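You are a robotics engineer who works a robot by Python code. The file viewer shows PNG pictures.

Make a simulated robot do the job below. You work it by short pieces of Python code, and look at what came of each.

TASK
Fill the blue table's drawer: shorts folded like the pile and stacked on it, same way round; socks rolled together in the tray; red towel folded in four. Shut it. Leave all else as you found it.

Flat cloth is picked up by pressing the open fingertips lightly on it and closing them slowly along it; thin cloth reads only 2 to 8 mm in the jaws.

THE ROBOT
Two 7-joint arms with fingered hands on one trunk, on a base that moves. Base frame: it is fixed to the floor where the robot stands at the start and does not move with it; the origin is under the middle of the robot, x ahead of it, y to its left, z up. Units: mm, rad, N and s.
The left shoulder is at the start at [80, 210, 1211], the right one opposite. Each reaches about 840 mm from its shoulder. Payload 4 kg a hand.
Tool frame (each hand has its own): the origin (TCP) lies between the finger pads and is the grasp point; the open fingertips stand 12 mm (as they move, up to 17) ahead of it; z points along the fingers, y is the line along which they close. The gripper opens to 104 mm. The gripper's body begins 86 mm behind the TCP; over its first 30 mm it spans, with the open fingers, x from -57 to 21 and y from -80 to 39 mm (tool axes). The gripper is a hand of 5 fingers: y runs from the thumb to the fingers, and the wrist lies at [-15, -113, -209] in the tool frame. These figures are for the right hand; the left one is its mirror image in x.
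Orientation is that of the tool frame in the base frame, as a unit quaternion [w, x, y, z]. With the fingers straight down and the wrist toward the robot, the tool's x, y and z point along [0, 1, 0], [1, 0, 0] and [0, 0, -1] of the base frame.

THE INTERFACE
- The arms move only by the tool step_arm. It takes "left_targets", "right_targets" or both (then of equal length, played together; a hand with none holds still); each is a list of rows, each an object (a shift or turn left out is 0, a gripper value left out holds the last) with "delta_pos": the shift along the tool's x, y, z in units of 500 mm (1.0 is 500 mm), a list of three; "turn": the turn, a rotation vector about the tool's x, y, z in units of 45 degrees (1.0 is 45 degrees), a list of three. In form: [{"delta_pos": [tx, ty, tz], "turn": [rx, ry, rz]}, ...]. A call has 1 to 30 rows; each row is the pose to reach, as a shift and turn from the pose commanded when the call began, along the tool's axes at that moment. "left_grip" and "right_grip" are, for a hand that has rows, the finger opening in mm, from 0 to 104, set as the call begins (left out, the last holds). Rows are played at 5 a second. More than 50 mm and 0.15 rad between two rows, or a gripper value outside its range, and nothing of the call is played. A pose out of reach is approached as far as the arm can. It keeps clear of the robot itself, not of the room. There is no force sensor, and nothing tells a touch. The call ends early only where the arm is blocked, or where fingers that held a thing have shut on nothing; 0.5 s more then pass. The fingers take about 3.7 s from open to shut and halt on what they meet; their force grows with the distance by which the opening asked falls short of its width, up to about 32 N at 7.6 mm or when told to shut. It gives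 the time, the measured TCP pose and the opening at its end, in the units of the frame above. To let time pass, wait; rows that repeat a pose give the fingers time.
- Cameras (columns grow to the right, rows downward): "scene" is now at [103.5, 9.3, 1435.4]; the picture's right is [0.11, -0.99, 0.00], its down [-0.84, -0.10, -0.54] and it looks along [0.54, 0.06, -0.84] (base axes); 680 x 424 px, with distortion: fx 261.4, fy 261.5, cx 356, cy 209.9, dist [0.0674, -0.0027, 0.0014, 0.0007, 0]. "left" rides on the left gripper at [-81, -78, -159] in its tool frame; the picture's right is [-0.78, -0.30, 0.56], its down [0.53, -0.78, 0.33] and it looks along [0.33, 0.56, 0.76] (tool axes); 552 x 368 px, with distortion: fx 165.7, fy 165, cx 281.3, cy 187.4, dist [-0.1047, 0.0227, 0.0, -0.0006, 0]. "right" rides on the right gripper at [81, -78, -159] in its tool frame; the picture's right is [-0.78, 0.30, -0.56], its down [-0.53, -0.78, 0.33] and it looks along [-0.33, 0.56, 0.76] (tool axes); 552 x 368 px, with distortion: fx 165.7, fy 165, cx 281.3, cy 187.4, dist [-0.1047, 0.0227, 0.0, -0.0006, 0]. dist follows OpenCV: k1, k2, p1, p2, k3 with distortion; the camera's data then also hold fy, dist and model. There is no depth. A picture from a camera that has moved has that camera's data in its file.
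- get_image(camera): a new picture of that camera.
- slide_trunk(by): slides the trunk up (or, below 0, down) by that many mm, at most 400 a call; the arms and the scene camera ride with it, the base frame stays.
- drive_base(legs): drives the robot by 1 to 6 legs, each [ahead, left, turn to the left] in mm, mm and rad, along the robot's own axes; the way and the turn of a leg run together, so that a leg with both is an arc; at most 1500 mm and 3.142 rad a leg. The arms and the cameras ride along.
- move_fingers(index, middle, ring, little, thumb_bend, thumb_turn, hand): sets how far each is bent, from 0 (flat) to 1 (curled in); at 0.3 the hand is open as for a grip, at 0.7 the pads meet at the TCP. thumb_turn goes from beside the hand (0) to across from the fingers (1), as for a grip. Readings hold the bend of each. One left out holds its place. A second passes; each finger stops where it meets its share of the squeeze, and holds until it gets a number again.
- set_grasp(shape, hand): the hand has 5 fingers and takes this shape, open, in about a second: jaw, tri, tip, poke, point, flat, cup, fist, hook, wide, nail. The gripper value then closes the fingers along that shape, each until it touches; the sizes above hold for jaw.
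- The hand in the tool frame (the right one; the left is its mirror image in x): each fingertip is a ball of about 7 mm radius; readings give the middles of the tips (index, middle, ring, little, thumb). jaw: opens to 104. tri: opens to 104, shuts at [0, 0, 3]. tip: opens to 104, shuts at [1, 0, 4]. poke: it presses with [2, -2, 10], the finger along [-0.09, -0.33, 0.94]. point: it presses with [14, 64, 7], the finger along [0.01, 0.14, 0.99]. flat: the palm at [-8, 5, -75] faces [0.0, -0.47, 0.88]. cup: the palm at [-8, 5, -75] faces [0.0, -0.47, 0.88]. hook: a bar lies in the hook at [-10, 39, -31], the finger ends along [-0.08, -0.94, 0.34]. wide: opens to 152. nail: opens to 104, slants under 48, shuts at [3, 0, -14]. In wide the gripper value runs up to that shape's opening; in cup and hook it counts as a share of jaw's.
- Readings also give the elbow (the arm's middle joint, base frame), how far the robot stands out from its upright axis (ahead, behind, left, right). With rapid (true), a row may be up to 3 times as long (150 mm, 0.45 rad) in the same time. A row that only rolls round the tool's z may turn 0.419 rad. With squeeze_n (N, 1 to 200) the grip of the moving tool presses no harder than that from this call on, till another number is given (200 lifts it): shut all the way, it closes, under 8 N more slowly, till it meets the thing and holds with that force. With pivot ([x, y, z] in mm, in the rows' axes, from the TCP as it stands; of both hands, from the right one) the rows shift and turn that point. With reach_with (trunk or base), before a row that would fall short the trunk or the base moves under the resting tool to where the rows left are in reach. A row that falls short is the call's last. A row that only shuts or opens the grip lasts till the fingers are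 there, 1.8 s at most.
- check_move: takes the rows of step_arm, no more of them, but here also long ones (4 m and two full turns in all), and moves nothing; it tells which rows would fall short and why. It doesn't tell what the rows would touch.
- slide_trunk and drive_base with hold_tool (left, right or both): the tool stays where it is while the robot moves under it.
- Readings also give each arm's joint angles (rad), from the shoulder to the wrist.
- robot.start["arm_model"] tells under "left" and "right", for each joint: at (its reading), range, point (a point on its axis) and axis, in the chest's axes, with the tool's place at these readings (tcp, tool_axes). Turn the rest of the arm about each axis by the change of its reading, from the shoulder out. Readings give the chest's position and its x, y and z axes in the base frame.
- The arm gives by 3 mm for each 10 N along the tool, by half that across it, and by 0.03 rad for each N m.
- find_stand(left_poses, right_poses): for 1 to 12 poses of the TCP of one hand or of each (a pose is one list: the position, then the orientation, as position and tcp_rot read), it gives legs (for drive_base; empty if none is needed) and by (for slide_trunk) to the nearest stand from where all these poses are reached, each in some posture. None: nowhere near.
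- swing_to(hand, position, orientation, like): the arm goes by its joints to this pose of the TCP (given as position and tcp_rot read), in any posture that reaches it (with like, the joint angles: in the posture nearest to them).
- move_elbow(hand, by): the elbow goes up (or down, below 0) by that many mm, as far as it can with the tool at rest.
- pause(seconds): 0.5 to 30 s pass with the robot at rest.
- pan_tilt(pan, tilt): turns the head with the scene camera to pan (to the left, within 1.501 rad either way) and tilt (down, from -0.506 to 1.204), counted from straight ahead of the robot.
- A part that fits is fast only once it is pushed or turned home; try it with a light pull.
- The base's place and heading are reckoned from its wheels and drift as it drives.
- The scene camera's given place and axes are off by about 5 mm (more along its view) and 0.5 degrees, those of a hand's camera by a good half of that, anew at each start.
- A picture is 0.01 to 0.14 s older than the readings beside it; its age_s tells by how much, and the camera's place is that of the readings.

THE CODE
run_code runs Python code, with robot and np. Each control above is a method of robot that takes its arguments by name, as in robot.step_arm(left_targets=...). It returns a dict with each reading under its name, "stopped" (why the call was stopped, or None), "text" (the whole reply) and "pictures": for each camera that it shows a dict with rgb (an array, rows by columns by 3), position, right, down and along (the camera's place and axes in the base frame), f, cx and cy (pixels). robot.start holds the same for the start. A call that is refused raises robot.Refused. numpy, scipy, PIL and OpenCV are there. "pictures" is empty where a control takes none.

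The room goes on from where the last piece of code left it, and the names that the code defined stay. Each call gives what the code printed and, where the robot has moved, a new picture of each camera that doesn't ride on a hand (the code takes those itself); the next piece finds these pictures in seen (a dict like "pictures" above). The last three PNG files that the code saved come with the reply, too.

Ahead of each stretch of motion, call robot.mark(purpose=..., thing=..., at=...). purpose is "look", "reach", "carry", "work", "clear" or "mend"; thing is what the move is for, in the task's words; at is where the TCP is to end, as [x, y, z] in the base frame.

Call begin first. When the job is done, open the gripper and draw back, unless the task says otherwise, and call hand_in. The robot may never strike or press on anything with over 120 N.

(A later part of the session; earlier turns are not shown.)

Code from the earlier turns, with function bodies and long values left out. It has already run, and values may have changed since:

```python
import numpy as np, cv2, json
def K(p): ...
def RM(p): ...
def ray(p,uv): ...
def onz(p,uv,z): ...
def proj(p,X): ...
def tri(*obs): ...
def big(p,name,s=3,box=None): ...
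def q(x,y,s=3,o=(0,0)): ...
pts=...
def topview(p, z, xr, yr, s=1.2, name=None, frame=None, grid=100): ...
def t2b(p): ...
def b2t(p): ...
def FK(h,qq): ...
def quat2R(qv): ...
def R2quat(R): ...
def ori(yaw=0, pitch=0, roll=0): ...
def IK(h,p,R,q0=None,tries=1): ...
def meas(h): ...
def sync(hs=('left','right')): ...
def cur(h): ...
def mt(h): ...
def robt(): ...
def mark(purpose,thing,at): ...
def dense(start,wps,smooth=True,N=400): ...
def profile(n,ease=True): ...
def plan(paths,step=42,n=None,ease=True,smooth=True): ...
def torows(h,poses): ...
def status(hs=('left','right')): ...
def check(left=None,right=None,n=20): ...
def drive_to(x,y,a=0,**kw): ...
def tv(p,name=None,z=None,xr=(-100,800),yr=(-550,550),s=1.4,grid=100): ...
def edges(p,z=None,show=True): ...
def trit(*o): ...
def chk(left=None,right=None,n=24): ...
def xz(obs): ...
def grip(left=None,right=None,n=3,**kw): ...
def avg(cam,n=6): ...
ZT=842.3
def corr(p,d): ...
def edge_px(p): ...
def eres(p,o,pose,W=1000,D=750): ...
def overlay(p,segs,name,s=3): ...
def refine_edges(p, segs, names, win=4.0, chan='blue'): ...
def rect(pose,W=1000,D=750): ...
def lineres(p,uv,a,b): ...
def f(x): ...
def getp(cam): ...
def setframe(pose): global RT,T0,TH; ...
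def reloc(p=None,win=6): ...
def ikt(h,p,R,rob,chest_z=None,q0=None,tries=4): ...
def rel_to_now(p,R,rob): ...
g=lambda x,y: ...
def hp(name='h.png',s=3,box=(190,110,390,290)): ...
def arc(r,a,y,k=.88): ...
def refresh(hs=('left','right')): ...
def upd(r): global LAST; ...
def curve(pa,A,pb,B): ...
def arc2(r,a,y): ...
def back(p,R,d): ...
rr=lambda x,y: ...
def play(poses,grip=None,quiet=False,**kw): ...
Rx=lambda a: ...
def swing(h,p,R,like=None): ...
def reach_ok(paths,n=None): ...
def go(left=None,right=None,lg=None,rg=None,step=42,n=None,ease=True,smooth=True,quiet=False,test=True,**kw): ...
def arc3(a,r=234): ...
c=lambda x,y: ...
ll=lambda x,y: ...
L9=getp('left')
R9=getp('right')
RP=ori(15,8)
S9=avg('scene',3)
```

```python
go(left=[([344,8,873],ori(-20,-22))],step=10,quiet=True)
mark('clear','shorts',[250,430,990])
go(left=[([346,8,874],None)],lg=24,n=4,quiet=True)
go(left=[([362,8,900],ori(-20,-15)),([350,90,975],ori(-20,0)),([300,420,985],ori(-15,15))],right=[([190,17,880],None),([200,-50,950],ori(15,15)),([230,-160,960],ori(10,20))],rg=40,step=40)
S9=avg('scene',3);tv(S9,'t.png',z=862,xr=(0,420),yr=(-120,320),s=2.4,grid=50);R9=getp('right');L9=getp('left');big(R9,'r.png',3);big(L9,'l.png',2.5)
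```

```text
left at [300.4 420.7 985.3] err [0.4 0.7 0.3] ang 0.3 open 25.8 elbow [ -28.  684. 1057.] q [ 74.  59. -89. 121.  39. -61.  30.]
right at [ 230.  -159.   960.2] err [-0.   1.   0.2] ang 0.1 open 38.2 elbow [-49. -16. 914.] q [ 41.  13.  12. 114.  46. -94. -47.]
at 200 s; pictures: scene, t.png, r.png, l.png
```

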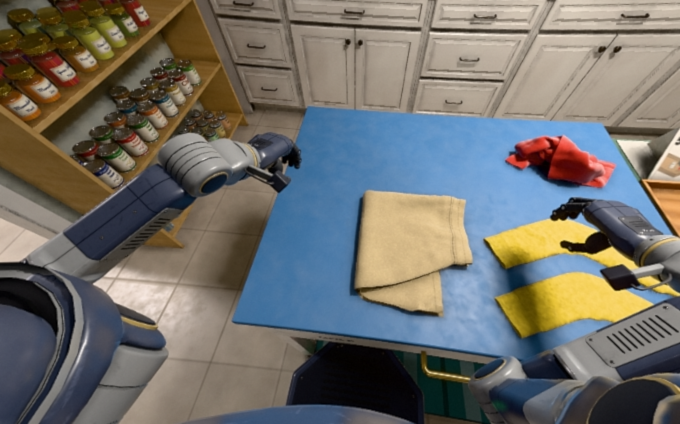

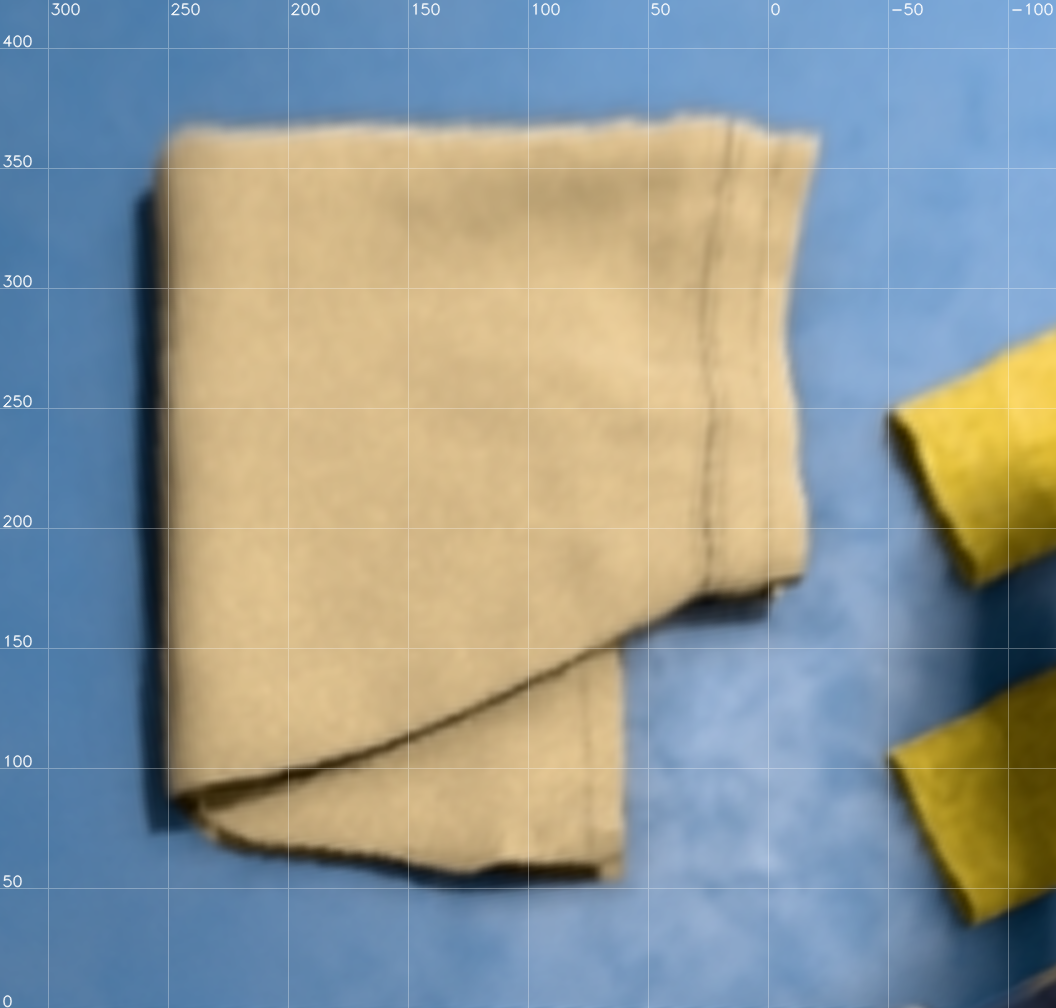

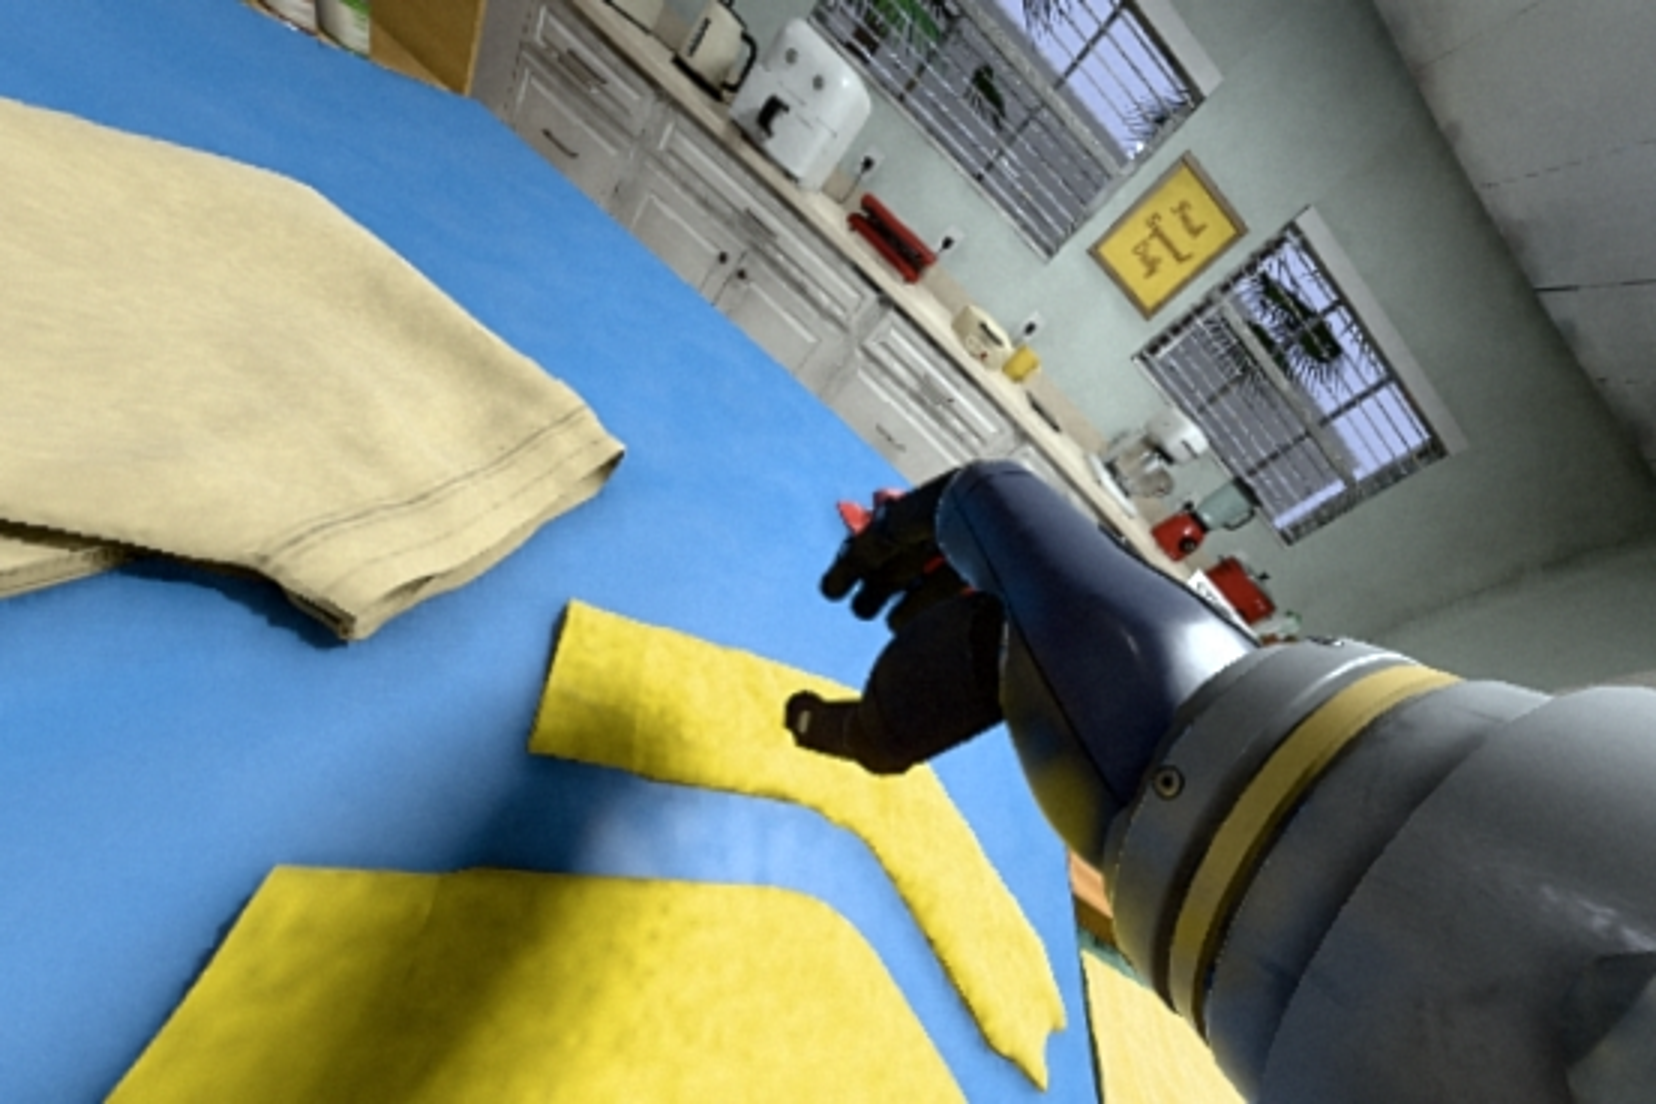

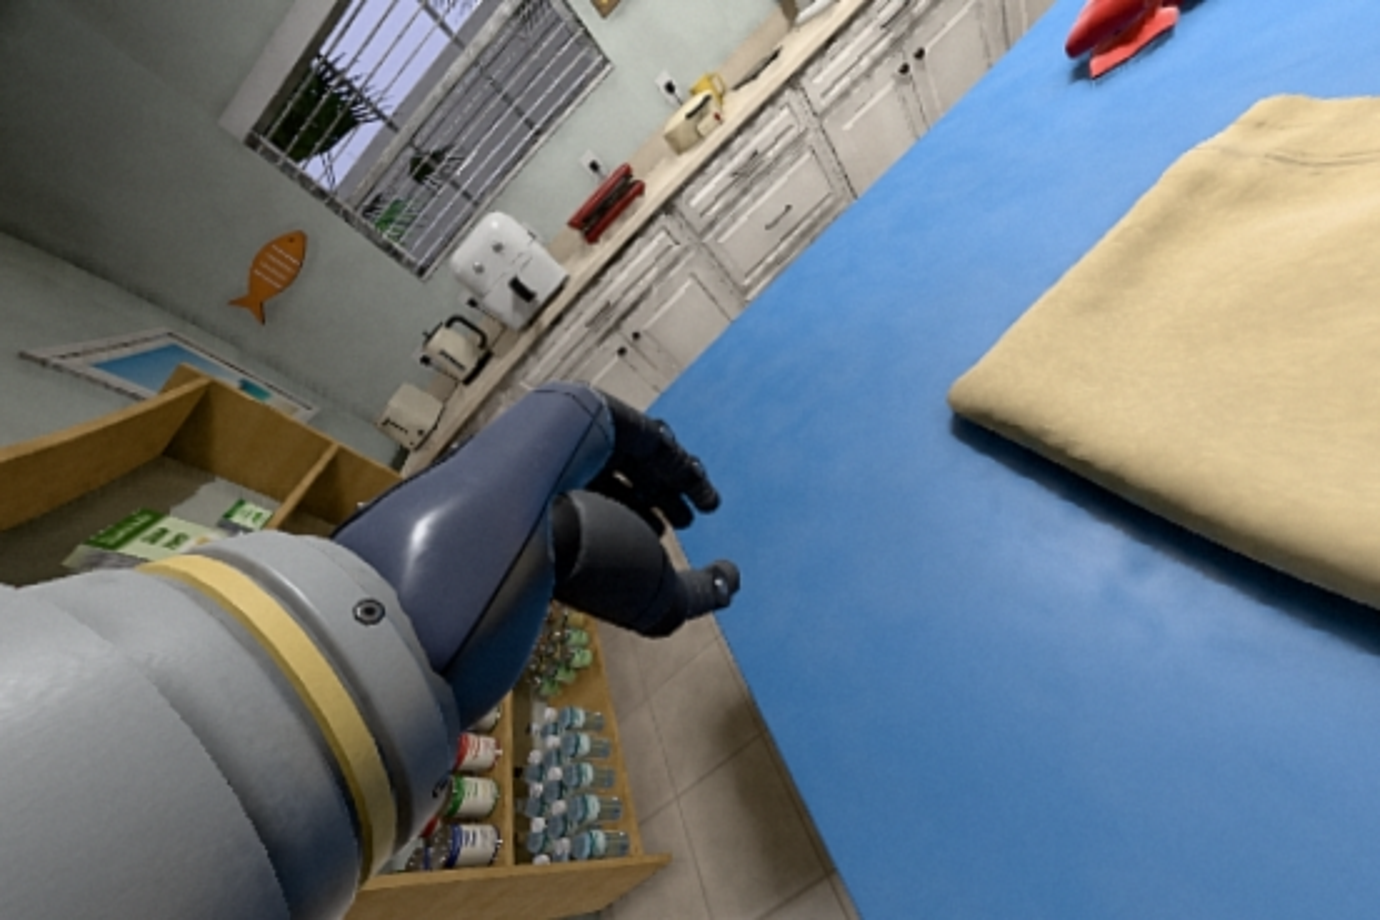

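```python
mark('reach','drawer handle',[-45,15,754])
r=drive_to(-615,140,0);S9=reloc(win=8);status()
tv(S9,'t.png',z=758,xr=(-150,60),yr=(-200,200),s=3,grid=50)
```

```text
stopped None robot [-613.005, 141.612, -0.016]
reloc [-6.9354, -3.1578, 0.0003] {'front': 69, 'right': 74, 'back': 68, 'left': 62} res 0.11
robot [-606.02, 144.978, -0.016]
left at [-136.8  341.8  982.5] err [0. 0. 0.] ang 0.0 open 25.8 elbow [-485.  608. 1057.] q [ 78.  59. -89. 125.  39. -62.  31.]
right at [-208.6 -238.   957.6] err [0. 0. 0.] ang 0.0 open 38.2 elbow [-496.  -92.  914.] q [ 43.  12.  14. 117.  49. -96. -47.]
at 202 s; pictures: scene, t.png
```

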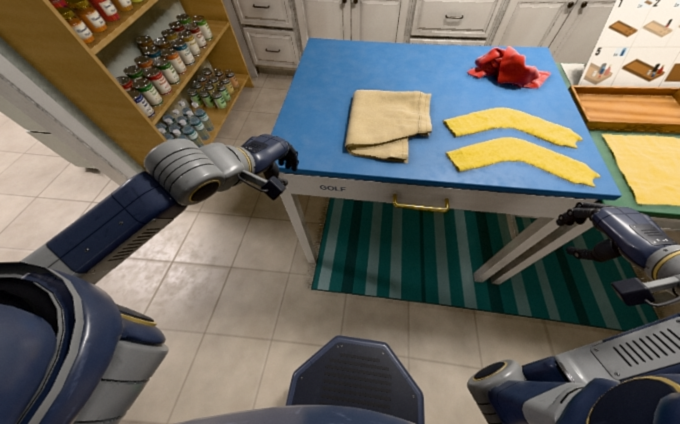

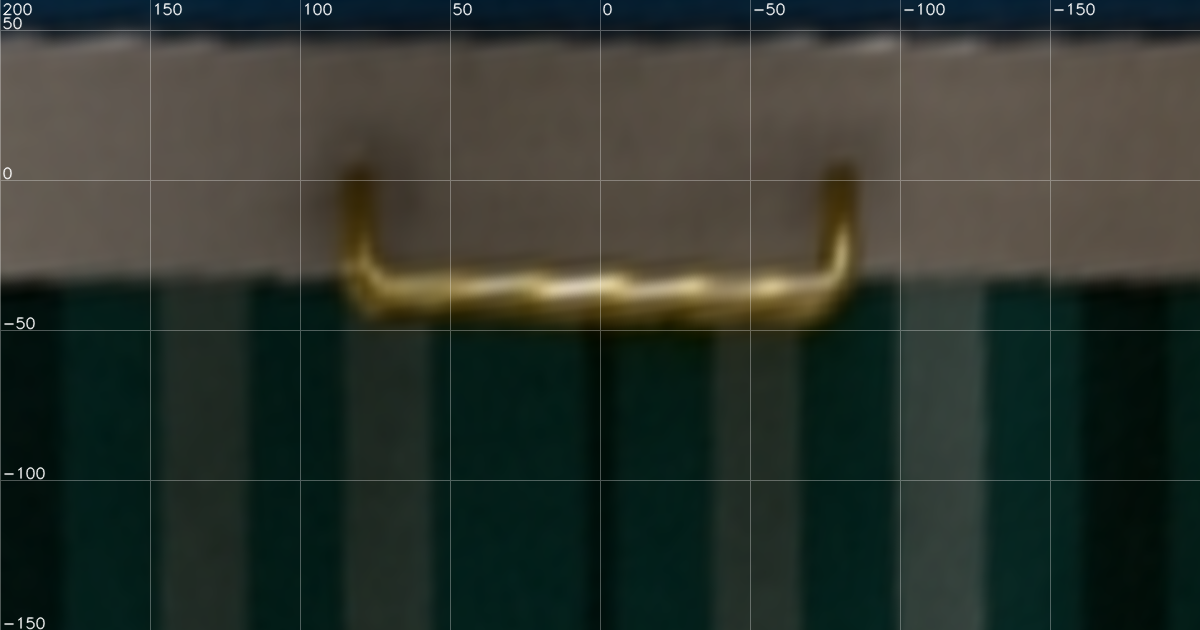

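```python
p=getp('scene'); big(p,'s.png',2)
status()
```

```text
left at [-136.8  341.8  982.5] err [0. 0. 0.] ang 0.0 open 25.8 elbow [-485.  608. 1057.] q [ 78.  59. -89. 125.  39. -62.  31.]
right at [-208.6 -238.   957.6] err [0. 0. 0.] ang 0.0 open 38.2 elbow [-496.  -92.  914.] q [ 43.  12.  14. 117.  49. -96. -47.]
at 202 s; pictures: s.png
```

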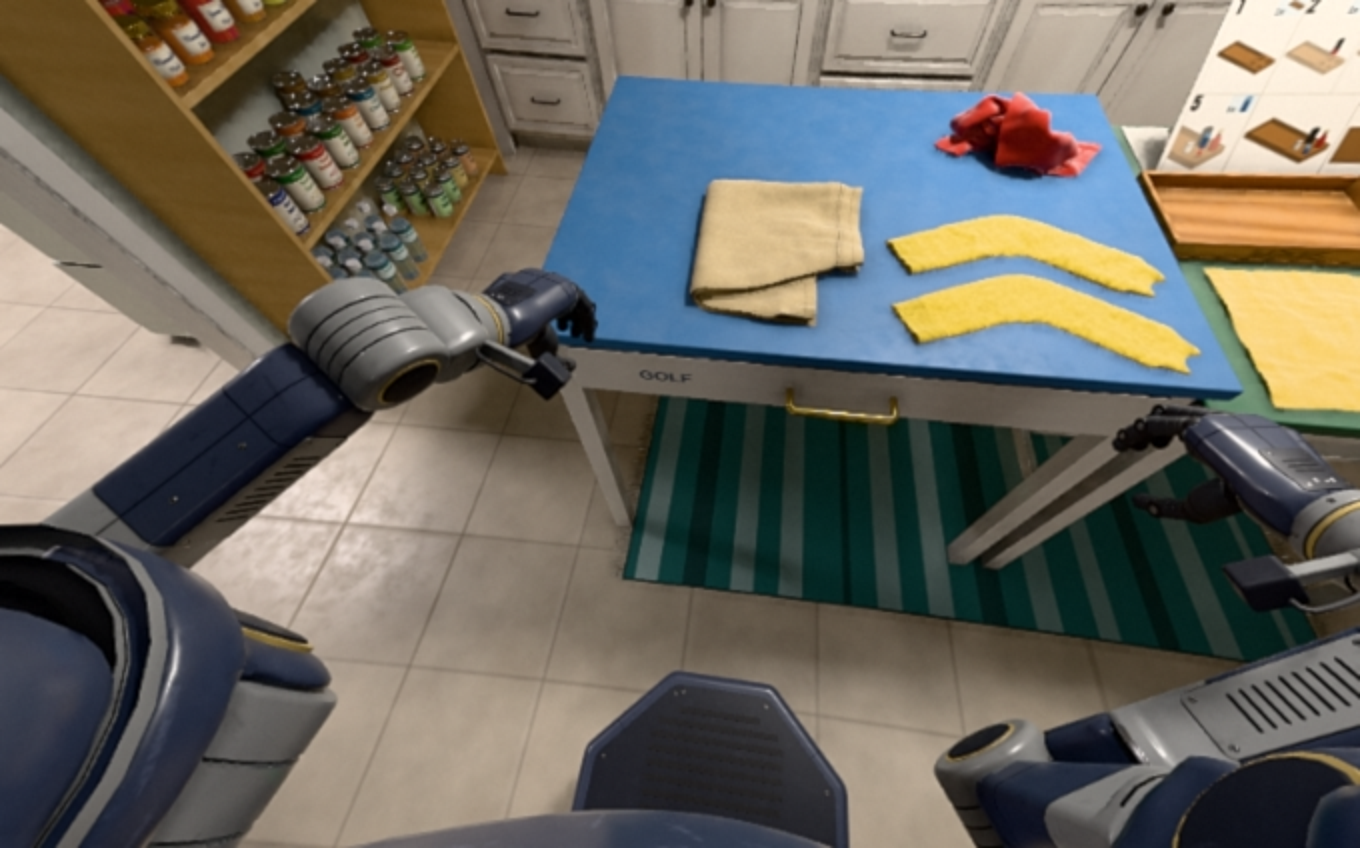

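```python
mark('reach','drawer handle',(-30,12,753))
go(right=[((-175,-60,875),ori(0,48)),((-116,12,808),ori(0,60)),((-30,12,753),ori(0,60))],rg=42)
p=getp('right');big(p,'r.png',2)
grip(right=0,n=3)
p=getp('scene');big(p,'s.png',2)
```

```text
right at [-33.8  11.6 755.8] err [-3.8 -0.4  2.8] ang 0.2 open 39.8 elbow [-529.  -57.  910.] q [-34.   5.  23.  52.  16.  42. -15.]
right at [-31.9  11.6 755.2] err [-1.9 -0.4  2.2] ang 0.7 open 0.0 elbow [-527.  -57.  910.] q [-34.   5.  23.  52.  15.  42. -15.]
at 209 s; pictures: scene, r.png, s.png
```

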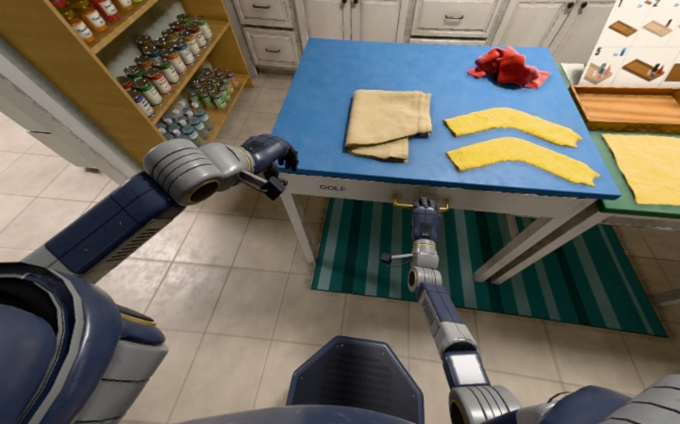

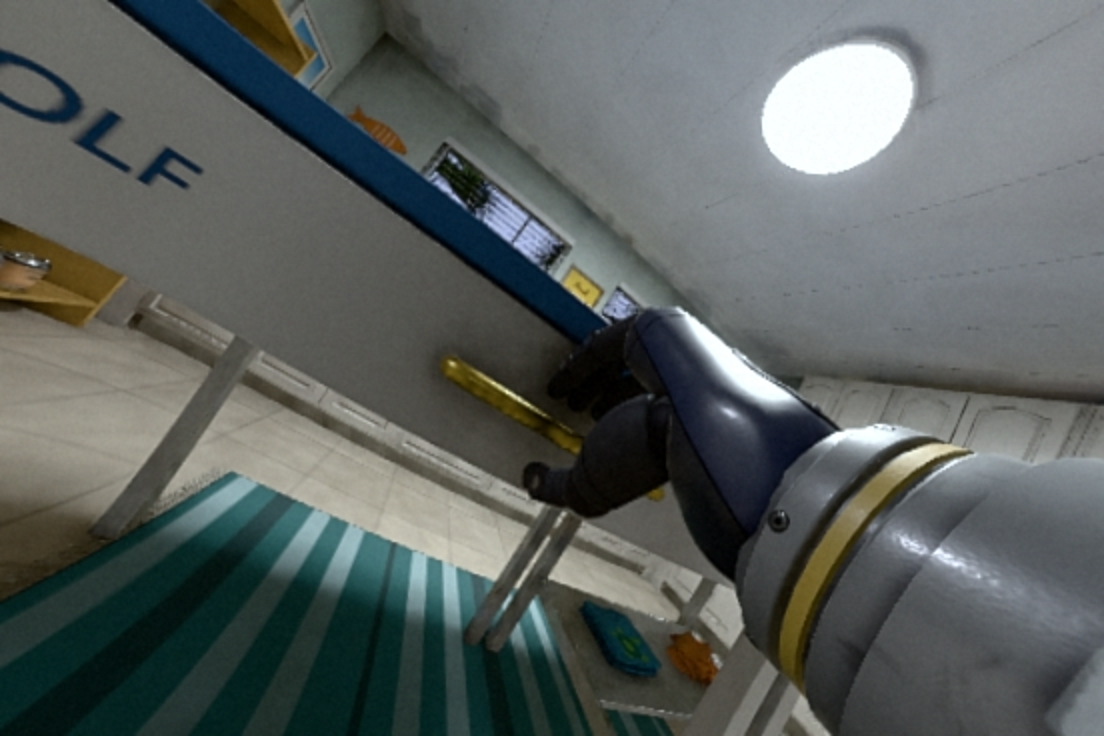

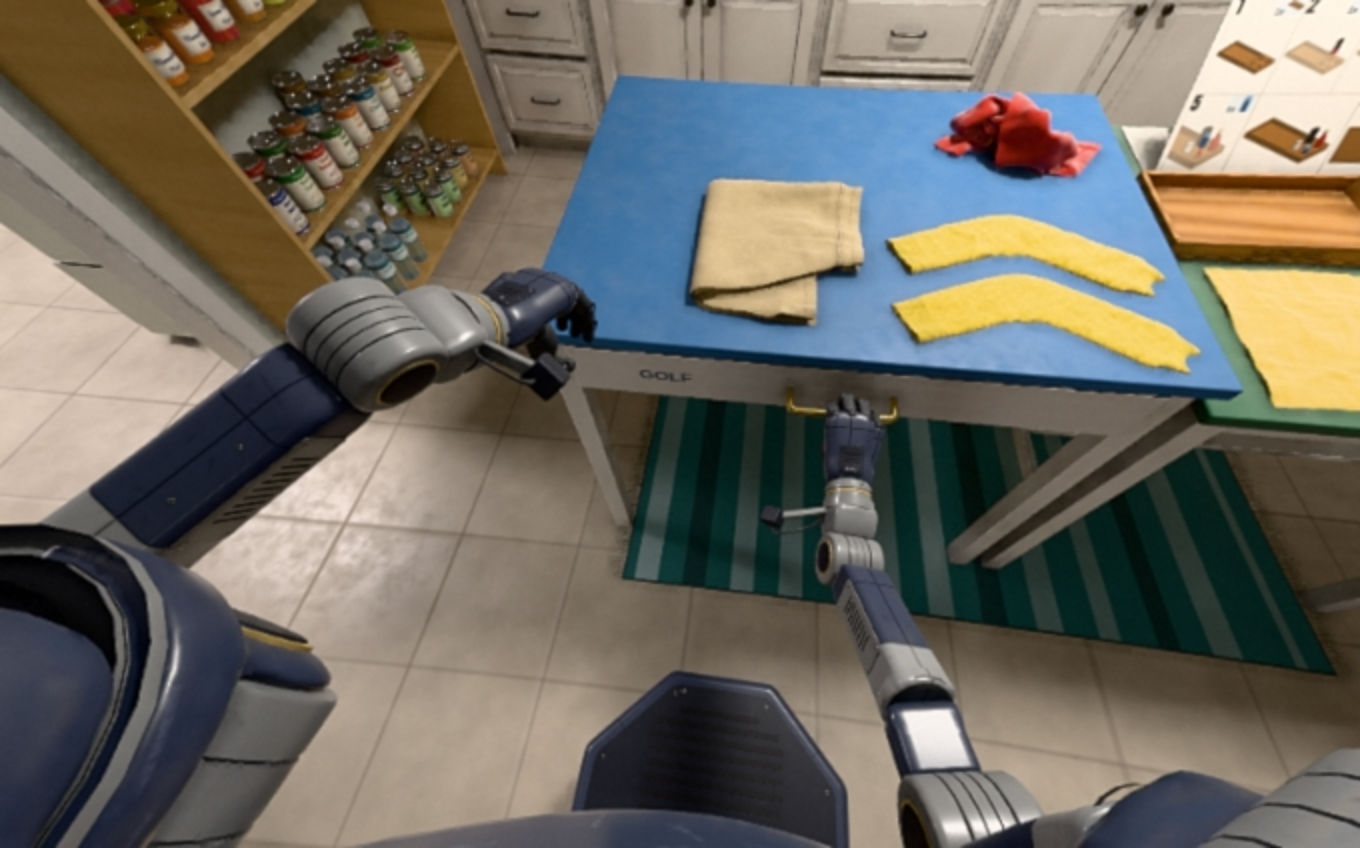

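```python
sync(['right'])
p0,R0=cur('right')
mark('work','drawer',(-400,12,755))
go(right=[(p0+[-322,0,0],None)],step=30)
for k in range(6):
    ok=go(right=[(cur('right')[0]+[-9,0,0],None)],n=1,ease=False)
    e=mt('right')[0]-cur('right')[0]
    if not ok or e[0]>2.2: break
p=getp('scene');big(p,'s.png',2)
p=getp('right');big(p,'r.png',2)
```

```text
right at [-351.7   10.7  755.2] err [ 2.2 -0.9  0. ] ang 0.2 open 0.0 elbow [-690. -181.  984.] q [-34. -37. -18.  73.  46.  79. -35.]
right at [-360.5   10.6  755.1] err [ 2.4 -1.  -0.1] ang 0.2 open 0.0 elbow [-693. -181.  986.] q [-34. -38. -19.  72.  45.  80. -35.]
at 213 s; pictures: scene, s.png, r.png
```

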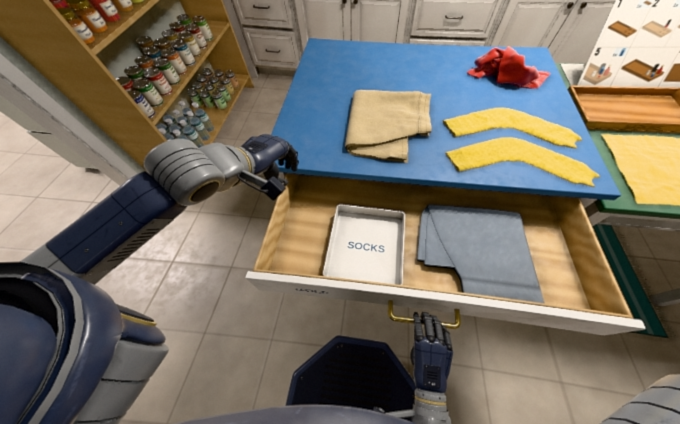

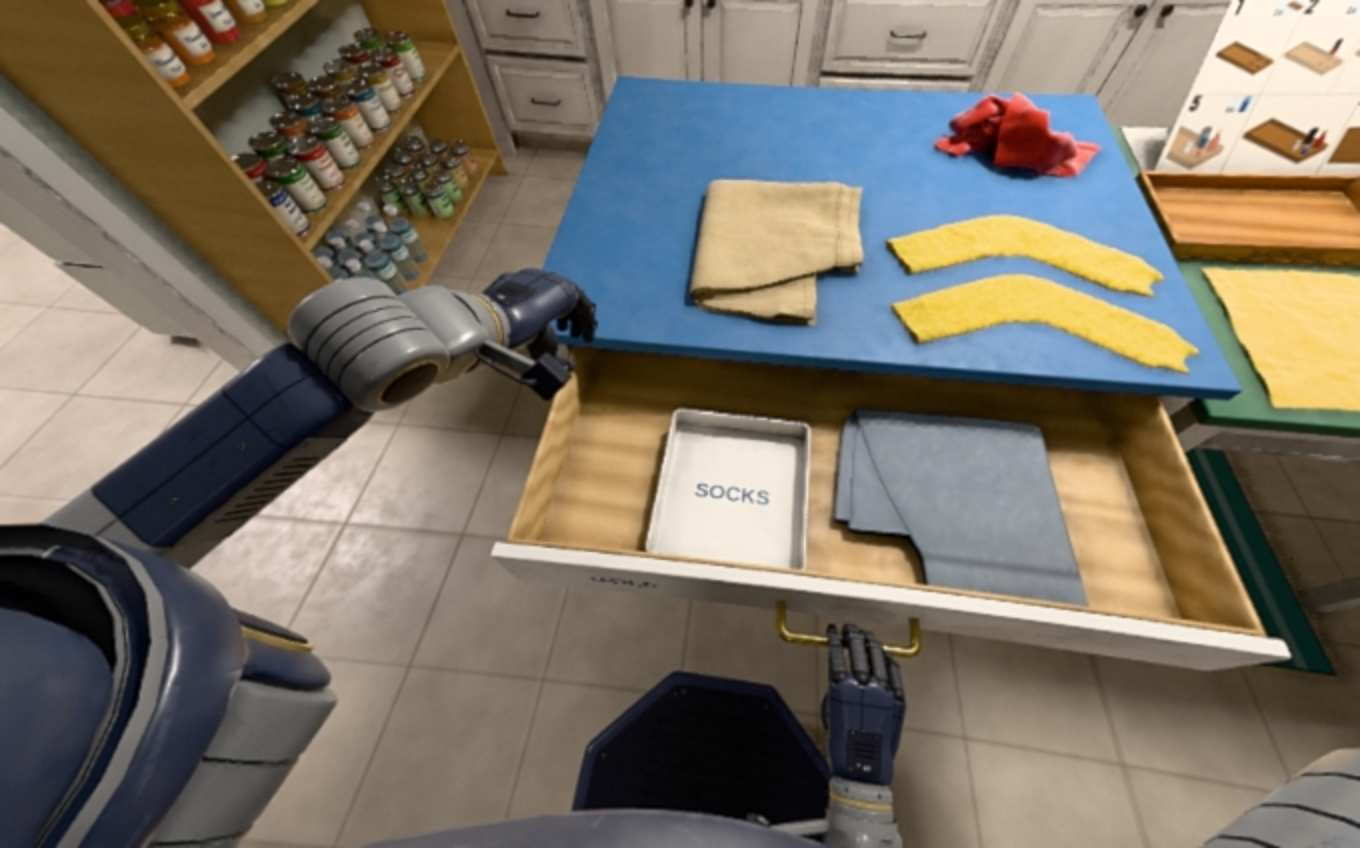

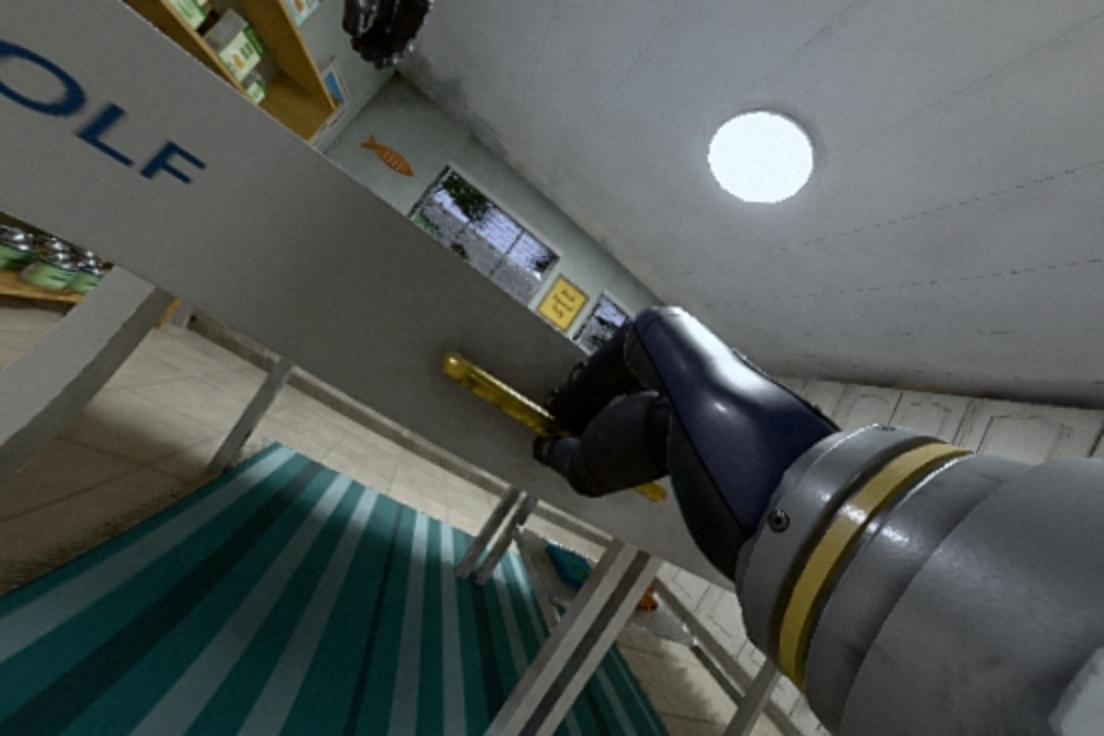

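```python
def dfront(p):
    return [b2t(onz(p,q(*uv,s=2),813)).round(1) for uv in pts]
pts=[(497,543),(1284,640)]
print(dfront(p))
for k in range(4):
    ok=go(right=[(cur('right')[0]+[-12,0,0],None)],n=2,ease=False)
    e=mt('right')[0]-cur('right')[0]
    if not ok or e[0]>4.2: break
p=getp('scene');big(p,'s.png',2)
tv(p,'t.png',z=748,xr=(-450,100),yr=(-480,480),s=1.5,grid=50)
```

```text
[array([-646. ,  142.9,  813. ]), array([-540.7, -102.2,  813. ])]
right at [-372.8   10.5  755. ] err [ 2.1 -1.1 -0.2] ang 0.3 open 0.0 elbow [-697. -181.  989.] q [-33. -39. -21.  72.  45.  82. -34.]
right at [-384.5   10.5  754.9] err [ 2.4 -1.1 -0.3] ang 0.3 open 0.0 elbow [-697. -184.  991.] q [-33. -39. -22.  71.  45.  84. -35.]
right at [-396.5   10.4  754.9] err [ 2.4 -1.2 -0.3] ang 0.2 open 0.0 elbow [-701. -183.  993.] q [-33. -40. -24.  70.  45.  86. -34.]
right at [-408.4   10.3  754.9] err [ 2.4 -1.3 -0.3] ang 0.3 open 0.0 elbow [-705. -183.  996.] q [-32. -41. -25.  69.  45.  88. -34.]
at 216 s; pictures: scene, s.png, t.png
```

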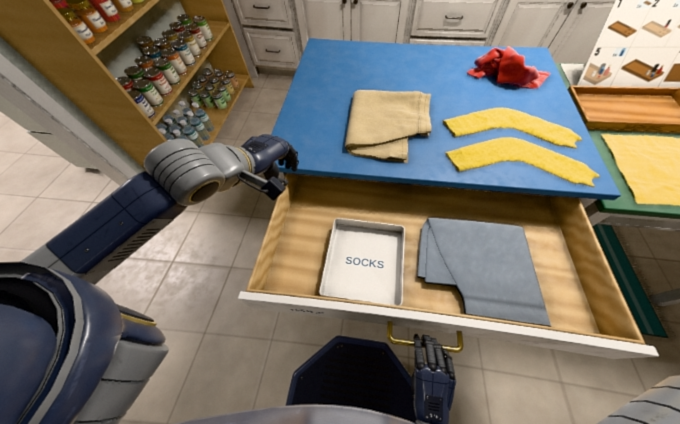

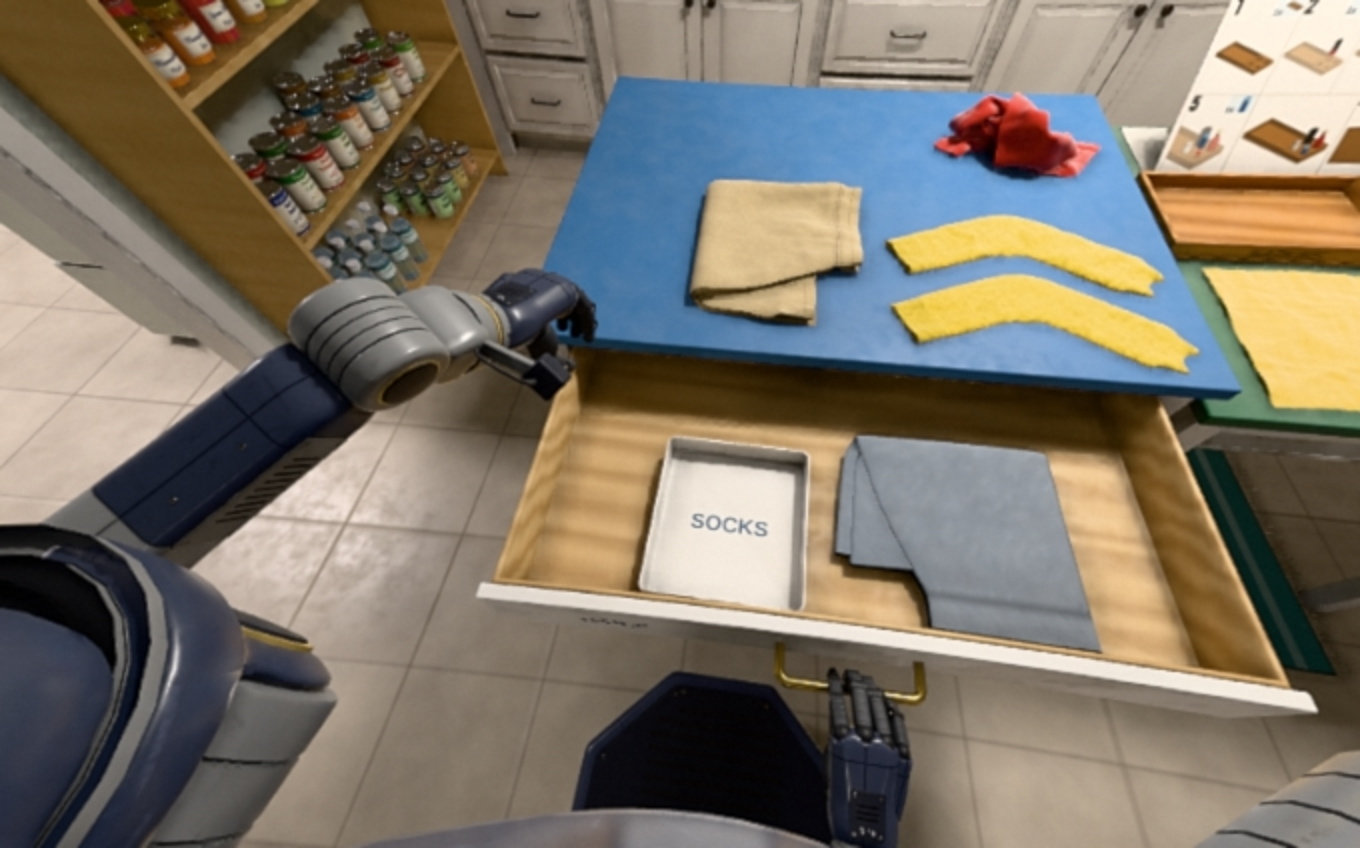

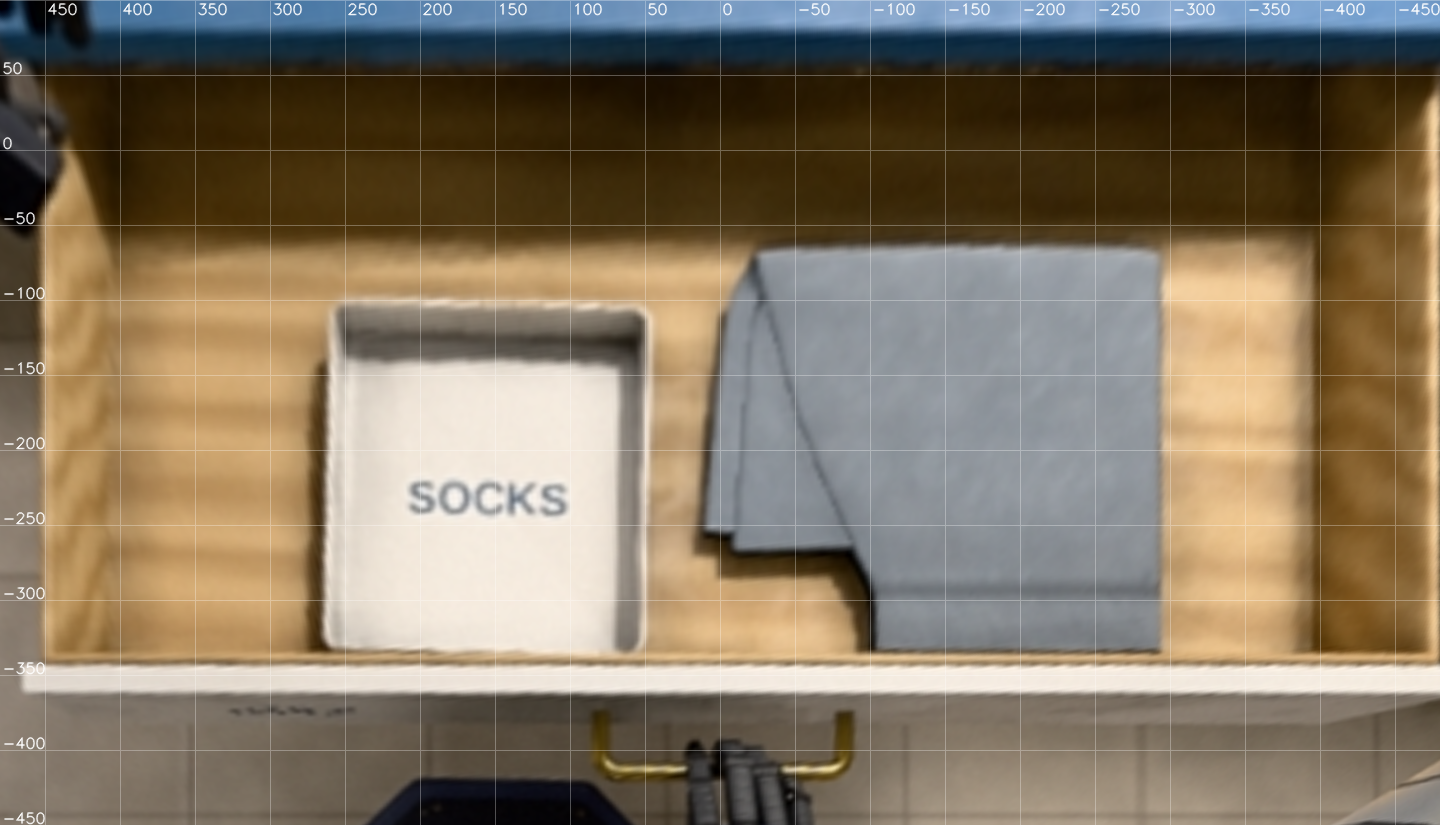

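```python
for st in [(-365,230,0),(-380,200,15),(-385,200,25),(-400,130,25),(-400,200,35),(-410,130,35)]:
    rob=[st[0],st[1],np.radians(st[2])]
    for pit in (0,-15):
        print(st,pit,'R',*ikt('right',(315,240,858),ori(80,pit),rob),'L',*ikt('left',(125,240,858),ori(65,pit),rob))
p=avg('scene',4); tv(p,'t.png',z=ZT+15,xr=(0,450),yr=(-150,400),s=2.4,grid=50)
```

```text
(-365, 230, 0) 0 R [-10.  75. -22.   3.  60. -64. -81.] 16.4 [  -5.   60. 1115.] L [ -34.   40.  -11.   66.  -31. -114.   96.] 0.0 [-138.  344.  969.]
(-365, 230, 0) -15 R [-14.  77. -56.   3.  77. -64. -70.] 27.6 [  -1.   73. 1136.] L [  -0.   54.  -63.   72.   28. -111.  119.] 0.0 [ -49.  457. 1028.]
(-380, 200, 15) 0 R [  2.  68.  15.  16.  22. -73. -79.] 0.0 [  13.   84. 1082.] L [ -26.   59.  -59.   50.   14. -107.  112.] 0.0 [-108.  390. 1050.]
(-380, 200, 15) -15 R [  0.  77. -63.   3.  83. -69. -68.] 5.0 [  36.   74. 1138.] L [ -18.   61.  -61.   54.   29. -102.  110.] 0.0 [-101.  428. 1057.]
(-385, 200, 25) 0 R [ 11.  58.  16.  35.  22. -83. -77.] 0.0 [  11.  106. 1037.] L [-39.  69. -71.  34.  29. -97. 112.] 0.0 [-129.  373. 1098.]
(-385, 200, 25) -15 R [  6.  66.  21.  26.   2. -82. -71.] 0.1 [  24.  136. 1071.] L [-32.  69. -68.  38.  39. -93. 107.] 0.0 [-124.  409. 1099.]
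(-400, 130, 25) 0 R [  6.  69.  27.  15.  10. -71. -76.] 0.0 [  15.   71. 1087.] L [-28.  65. -68.  43.  23. -97. 107.] 0.0 [-147.  358. 1080.]
(-400, 130, 25) -15 R [  5.  77. -28.   3.  47. -67. -64.] 8.1 [  34.   61. 1126.] L [-22.  66. -63.  43.  33. -93. 100.] 0.0 [-148.  382. 1082.]
(-400, 200, 35) 0 R [ 46.  61. -54.  41.  78. -71. -65.] 0.0 [  35.    5. 1058.] L [-63.  75.  -4.   3. -33. -81. 100.] 3.4 [-204.  286. 1113.]
(-400, 200, 35) -15 R [ 30.  61. -23.  35.  40. -84. -63.] 0.0 [  38.   85. 1050.] L [-55.  78. -75.   3.  52. -79.  93.] 0.3 [-175.  332. 1144.]
(-410, 130, 35) 0 R [ 19.  60.  11.  31.  25. -78. -73.] 0.0 [  14.   75. 1045.] L [-47.  71. -63.  19.  22. -85.  99.] 0.0 [-187.  305. 1106.]
(-410, 130, 35) -15 R [ 19.  70. -14.  17.  33. -76. -63.] 0.0 [  40.   74. 1089.] L [-41.  75. -75.  18.  49. -81.  92.] 0.0 [-176.  333. 1132.]
at 216 s; pictures: t.png
```

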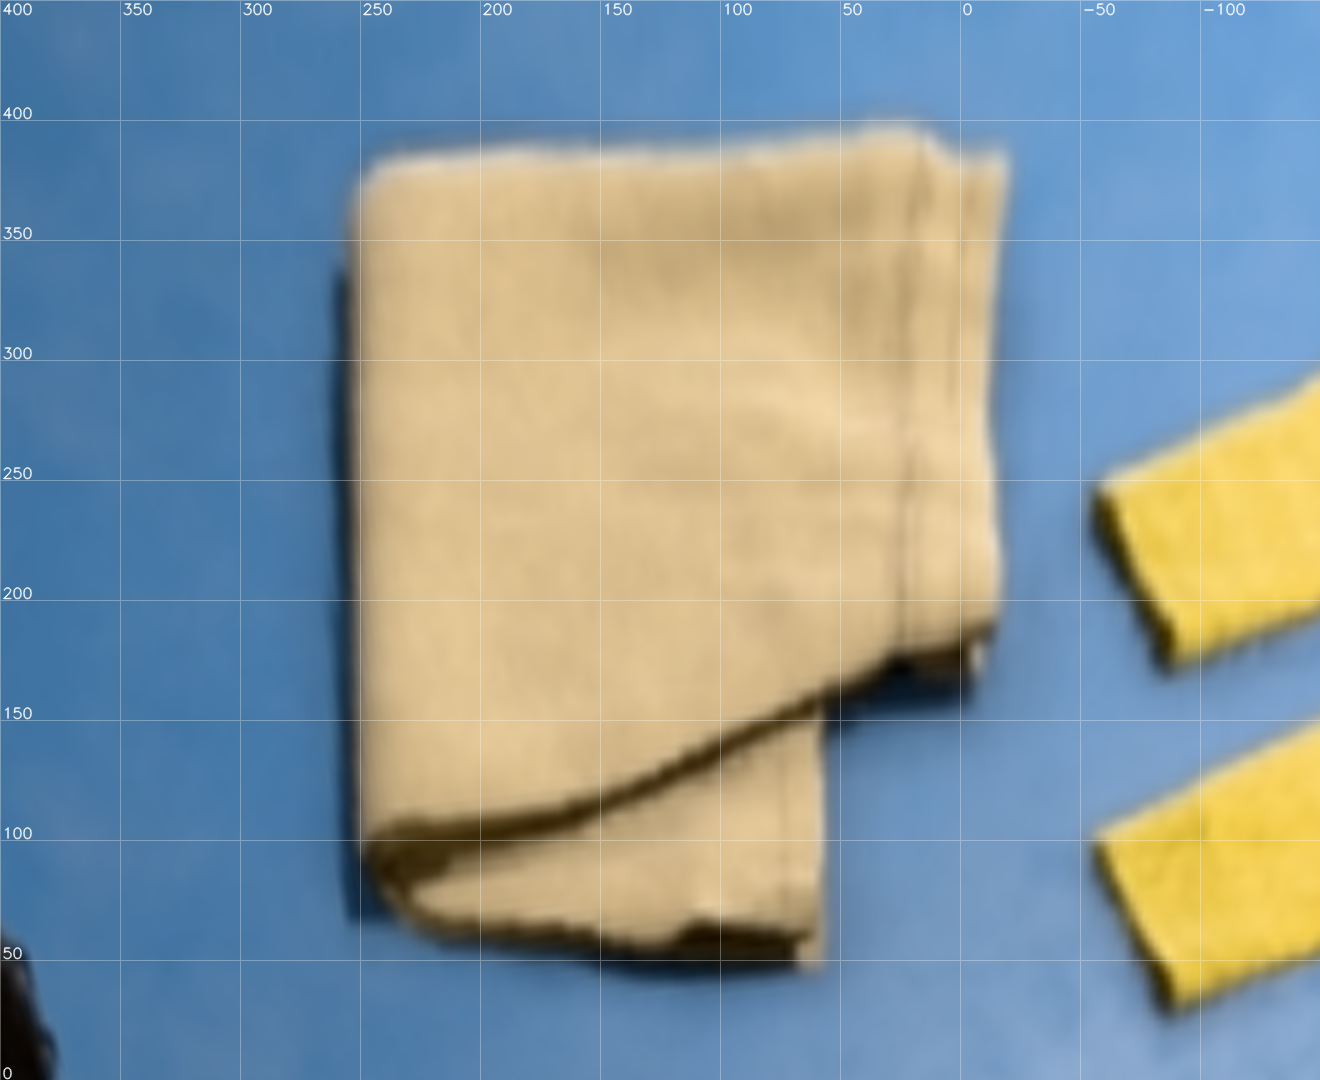

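```python
print(robot.start['text'][:1500])
p0,R0=cur('right')
path=[(back(p0,R0,45),R0),((-455,0,860),ori(10,40)),((-330,10,950),ori(30,15)),((-50,70,935),ori(58,0))]
print(reach_ok({'right':path}))
rob=[-388,190,0]
for yaw,pp in [(60,(240,150,865)),(15,(215,175,865)),(-30,(185,165,865))]:
    print(yaw,*ikt('right',pp,ori(yaw,0),rob))
for pit in (0,-20):
    print(pit,*ikt('right',(285,70,860),ori(8,pit),rob),*ikt('left',(285,285,860),ori(-8,pit),rob))
```

```text
clock: 0.0
left_position: [327.1, 323.2, 954.1]
left_tcp_rot: [-0.001, 0.707, 0.707, 0.0]
left_opening: 103.8
left_shape: jaw
left_bend: [0.3, 0.3, 0.3, 0.3, 0.3, 0.97]
left_fingertips: [[-5.9, 58.0, 3.6], [11.0, 58.7, 3.9], [28.1, 60.0, -0.8], [43.4, 57.4, -19.0], [-0.4, -59.6, 1.2]]
left_joint angles: [1.686, 0.234, -0.983, 2.37, 0.602, -1.869, -0.293]
left_elbow: [57.0, 267.0, 916.0]
right_position: [456.4, -2.2, 942.8]
right_tcp_rot: [0.0, 0.707, 0.707, -0.001]
right_opening: 103.8
right_shape: jaw
right_bend: [0.3, 0.3, 0.3, 0.3, 0.3, 0.97]
right_fingertips: [[6.2, 58.3, 3.1], [-10.9, 59.4, 4.0], [-28.1, 58.7, 0.9], [-43.1, 56.4, -18.8], [0.5, -59.0, 1.8]]
right_joint angles: [-0.578, 0.469, -0.07, 1.85, -0.347, -1.768, 0.482]
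right_elbow: [180.0, -147.0, 933.9]
trunk travel left (down, up): [-586.0, 254.0]
robot x, y, heading: [1.9, -3.0, 0.002]
stands out: [530.0, 270.0, 380.0, 300.0]
chest position: [2.0, 1.0, 1210.8]
chest axes: [[1.0, 0.0, -0.0017], [0.0, 1.0, -0.0009], [0.0017, 0.0009, 1.0]]
head pan, tilt: [0.113, 1.0]
CHECK: right hand would fall short: row 11, 12, 13, 14, 15, 16, 17, 18, 19, 20, 21, 22, 23, 24 (row 11: joint 1, 2 at its end (1 is at the shoulder); short by 24.0 mm and 0.07 rad; another posture of the arm reaches the last pose; with reach_with the robot looks for a place from which the rows are in reach)
False
60 [ -1.  51. -14.  49.  39. -74. -50.] 0.0 [ -90.  -21. 1007.]
15 [-14.  38. -10.  71.   1. -71.   9.] 0.0 [-145.   15.  963.]
-30 [ -28.   39.   -5.   69.  151.   88. -122.] 0.0 [-157.   58.  965.]
0 [-11.  45.   9.  57.  -4. -65.  -4.] 0.0 [-114.   22.  988.] [ 19.  67. -81.  56.  45. -53.  36.] 0.0 [ -57.  507. 1091.]
-20 [ -3.  67. -20.  24.  18. -73.   3.] 0.0 [ -41.  -14. 1078.] [  1.  75. -71.  22.  63. -66.  13.] 0.0 [ -23.  422. 1126.]
at 216 s; pictures: scene
```

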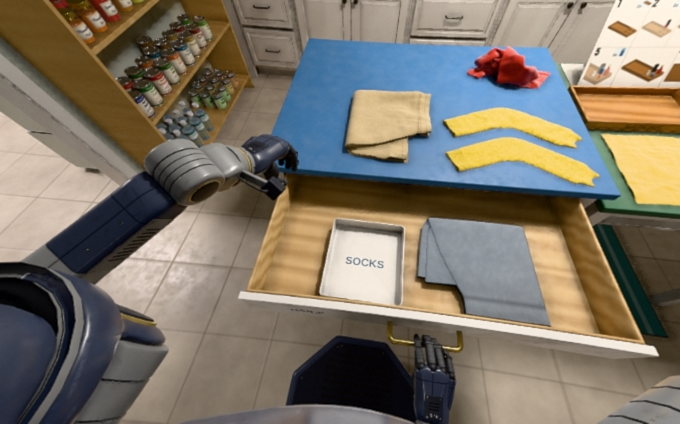

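```python
cands={
'a':[(back(p0,R0,28),R0),((-425,5,830),ori(5,30)),((-360,10,880),ori(15,5)),((-50,70,935),ori(58,0))],
'b':[(back(p0,R0,28),R0),((-425,10,825),ori(0,55)),((-330,20,870),ori(10,45)),((-180,40,915),ori(30,20)),((-50,70,935),ori(58,0))],
'c':[(back(p0,R0,28),R0),((-425,0,800),ori(10,25)),((-400,-20,860),ori(20,0)),((-250,10,900),ori(35,0)),((-50,70,935),ori(58,0))],
'd':[(back(p0,R0,28),R0),((-425,10,835),ori(0,60)),((-300,20,860),ori(10,60)),((-150,40,900),ori(30,35)),((-50,70,935),ori(58,0))],
}
for k,v in cands.items(): print(k,reach_ok({'right':v}))
```

```text
CHECK: right hand would fall short: row 13, 14, 15, 16, 17, 18, 19, 20, 21, 22, 23, 24 (row 13: the arm would meet the robot's body; short by 16.0 mm and 0.052 rad; another posture of the arm reaches the last pose; with reach_with the robot looks for a place from which the rows are in reach)
a False
b True
CHECK: right hand would fall short: row 11, 12, 13, 14, 15, 16, 17, 18, 19, 20, 21, 22, 23, 24 (row 11: joint 1, 2 at its end (1 is at the shoulder); short by 9.0 mm and 0.052 rad; another posture of the arm reaches the last pose; with reach_with the robot looks for a place from which the rows are in reach)
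c False
d True
at 216 s; pictures: scene
```

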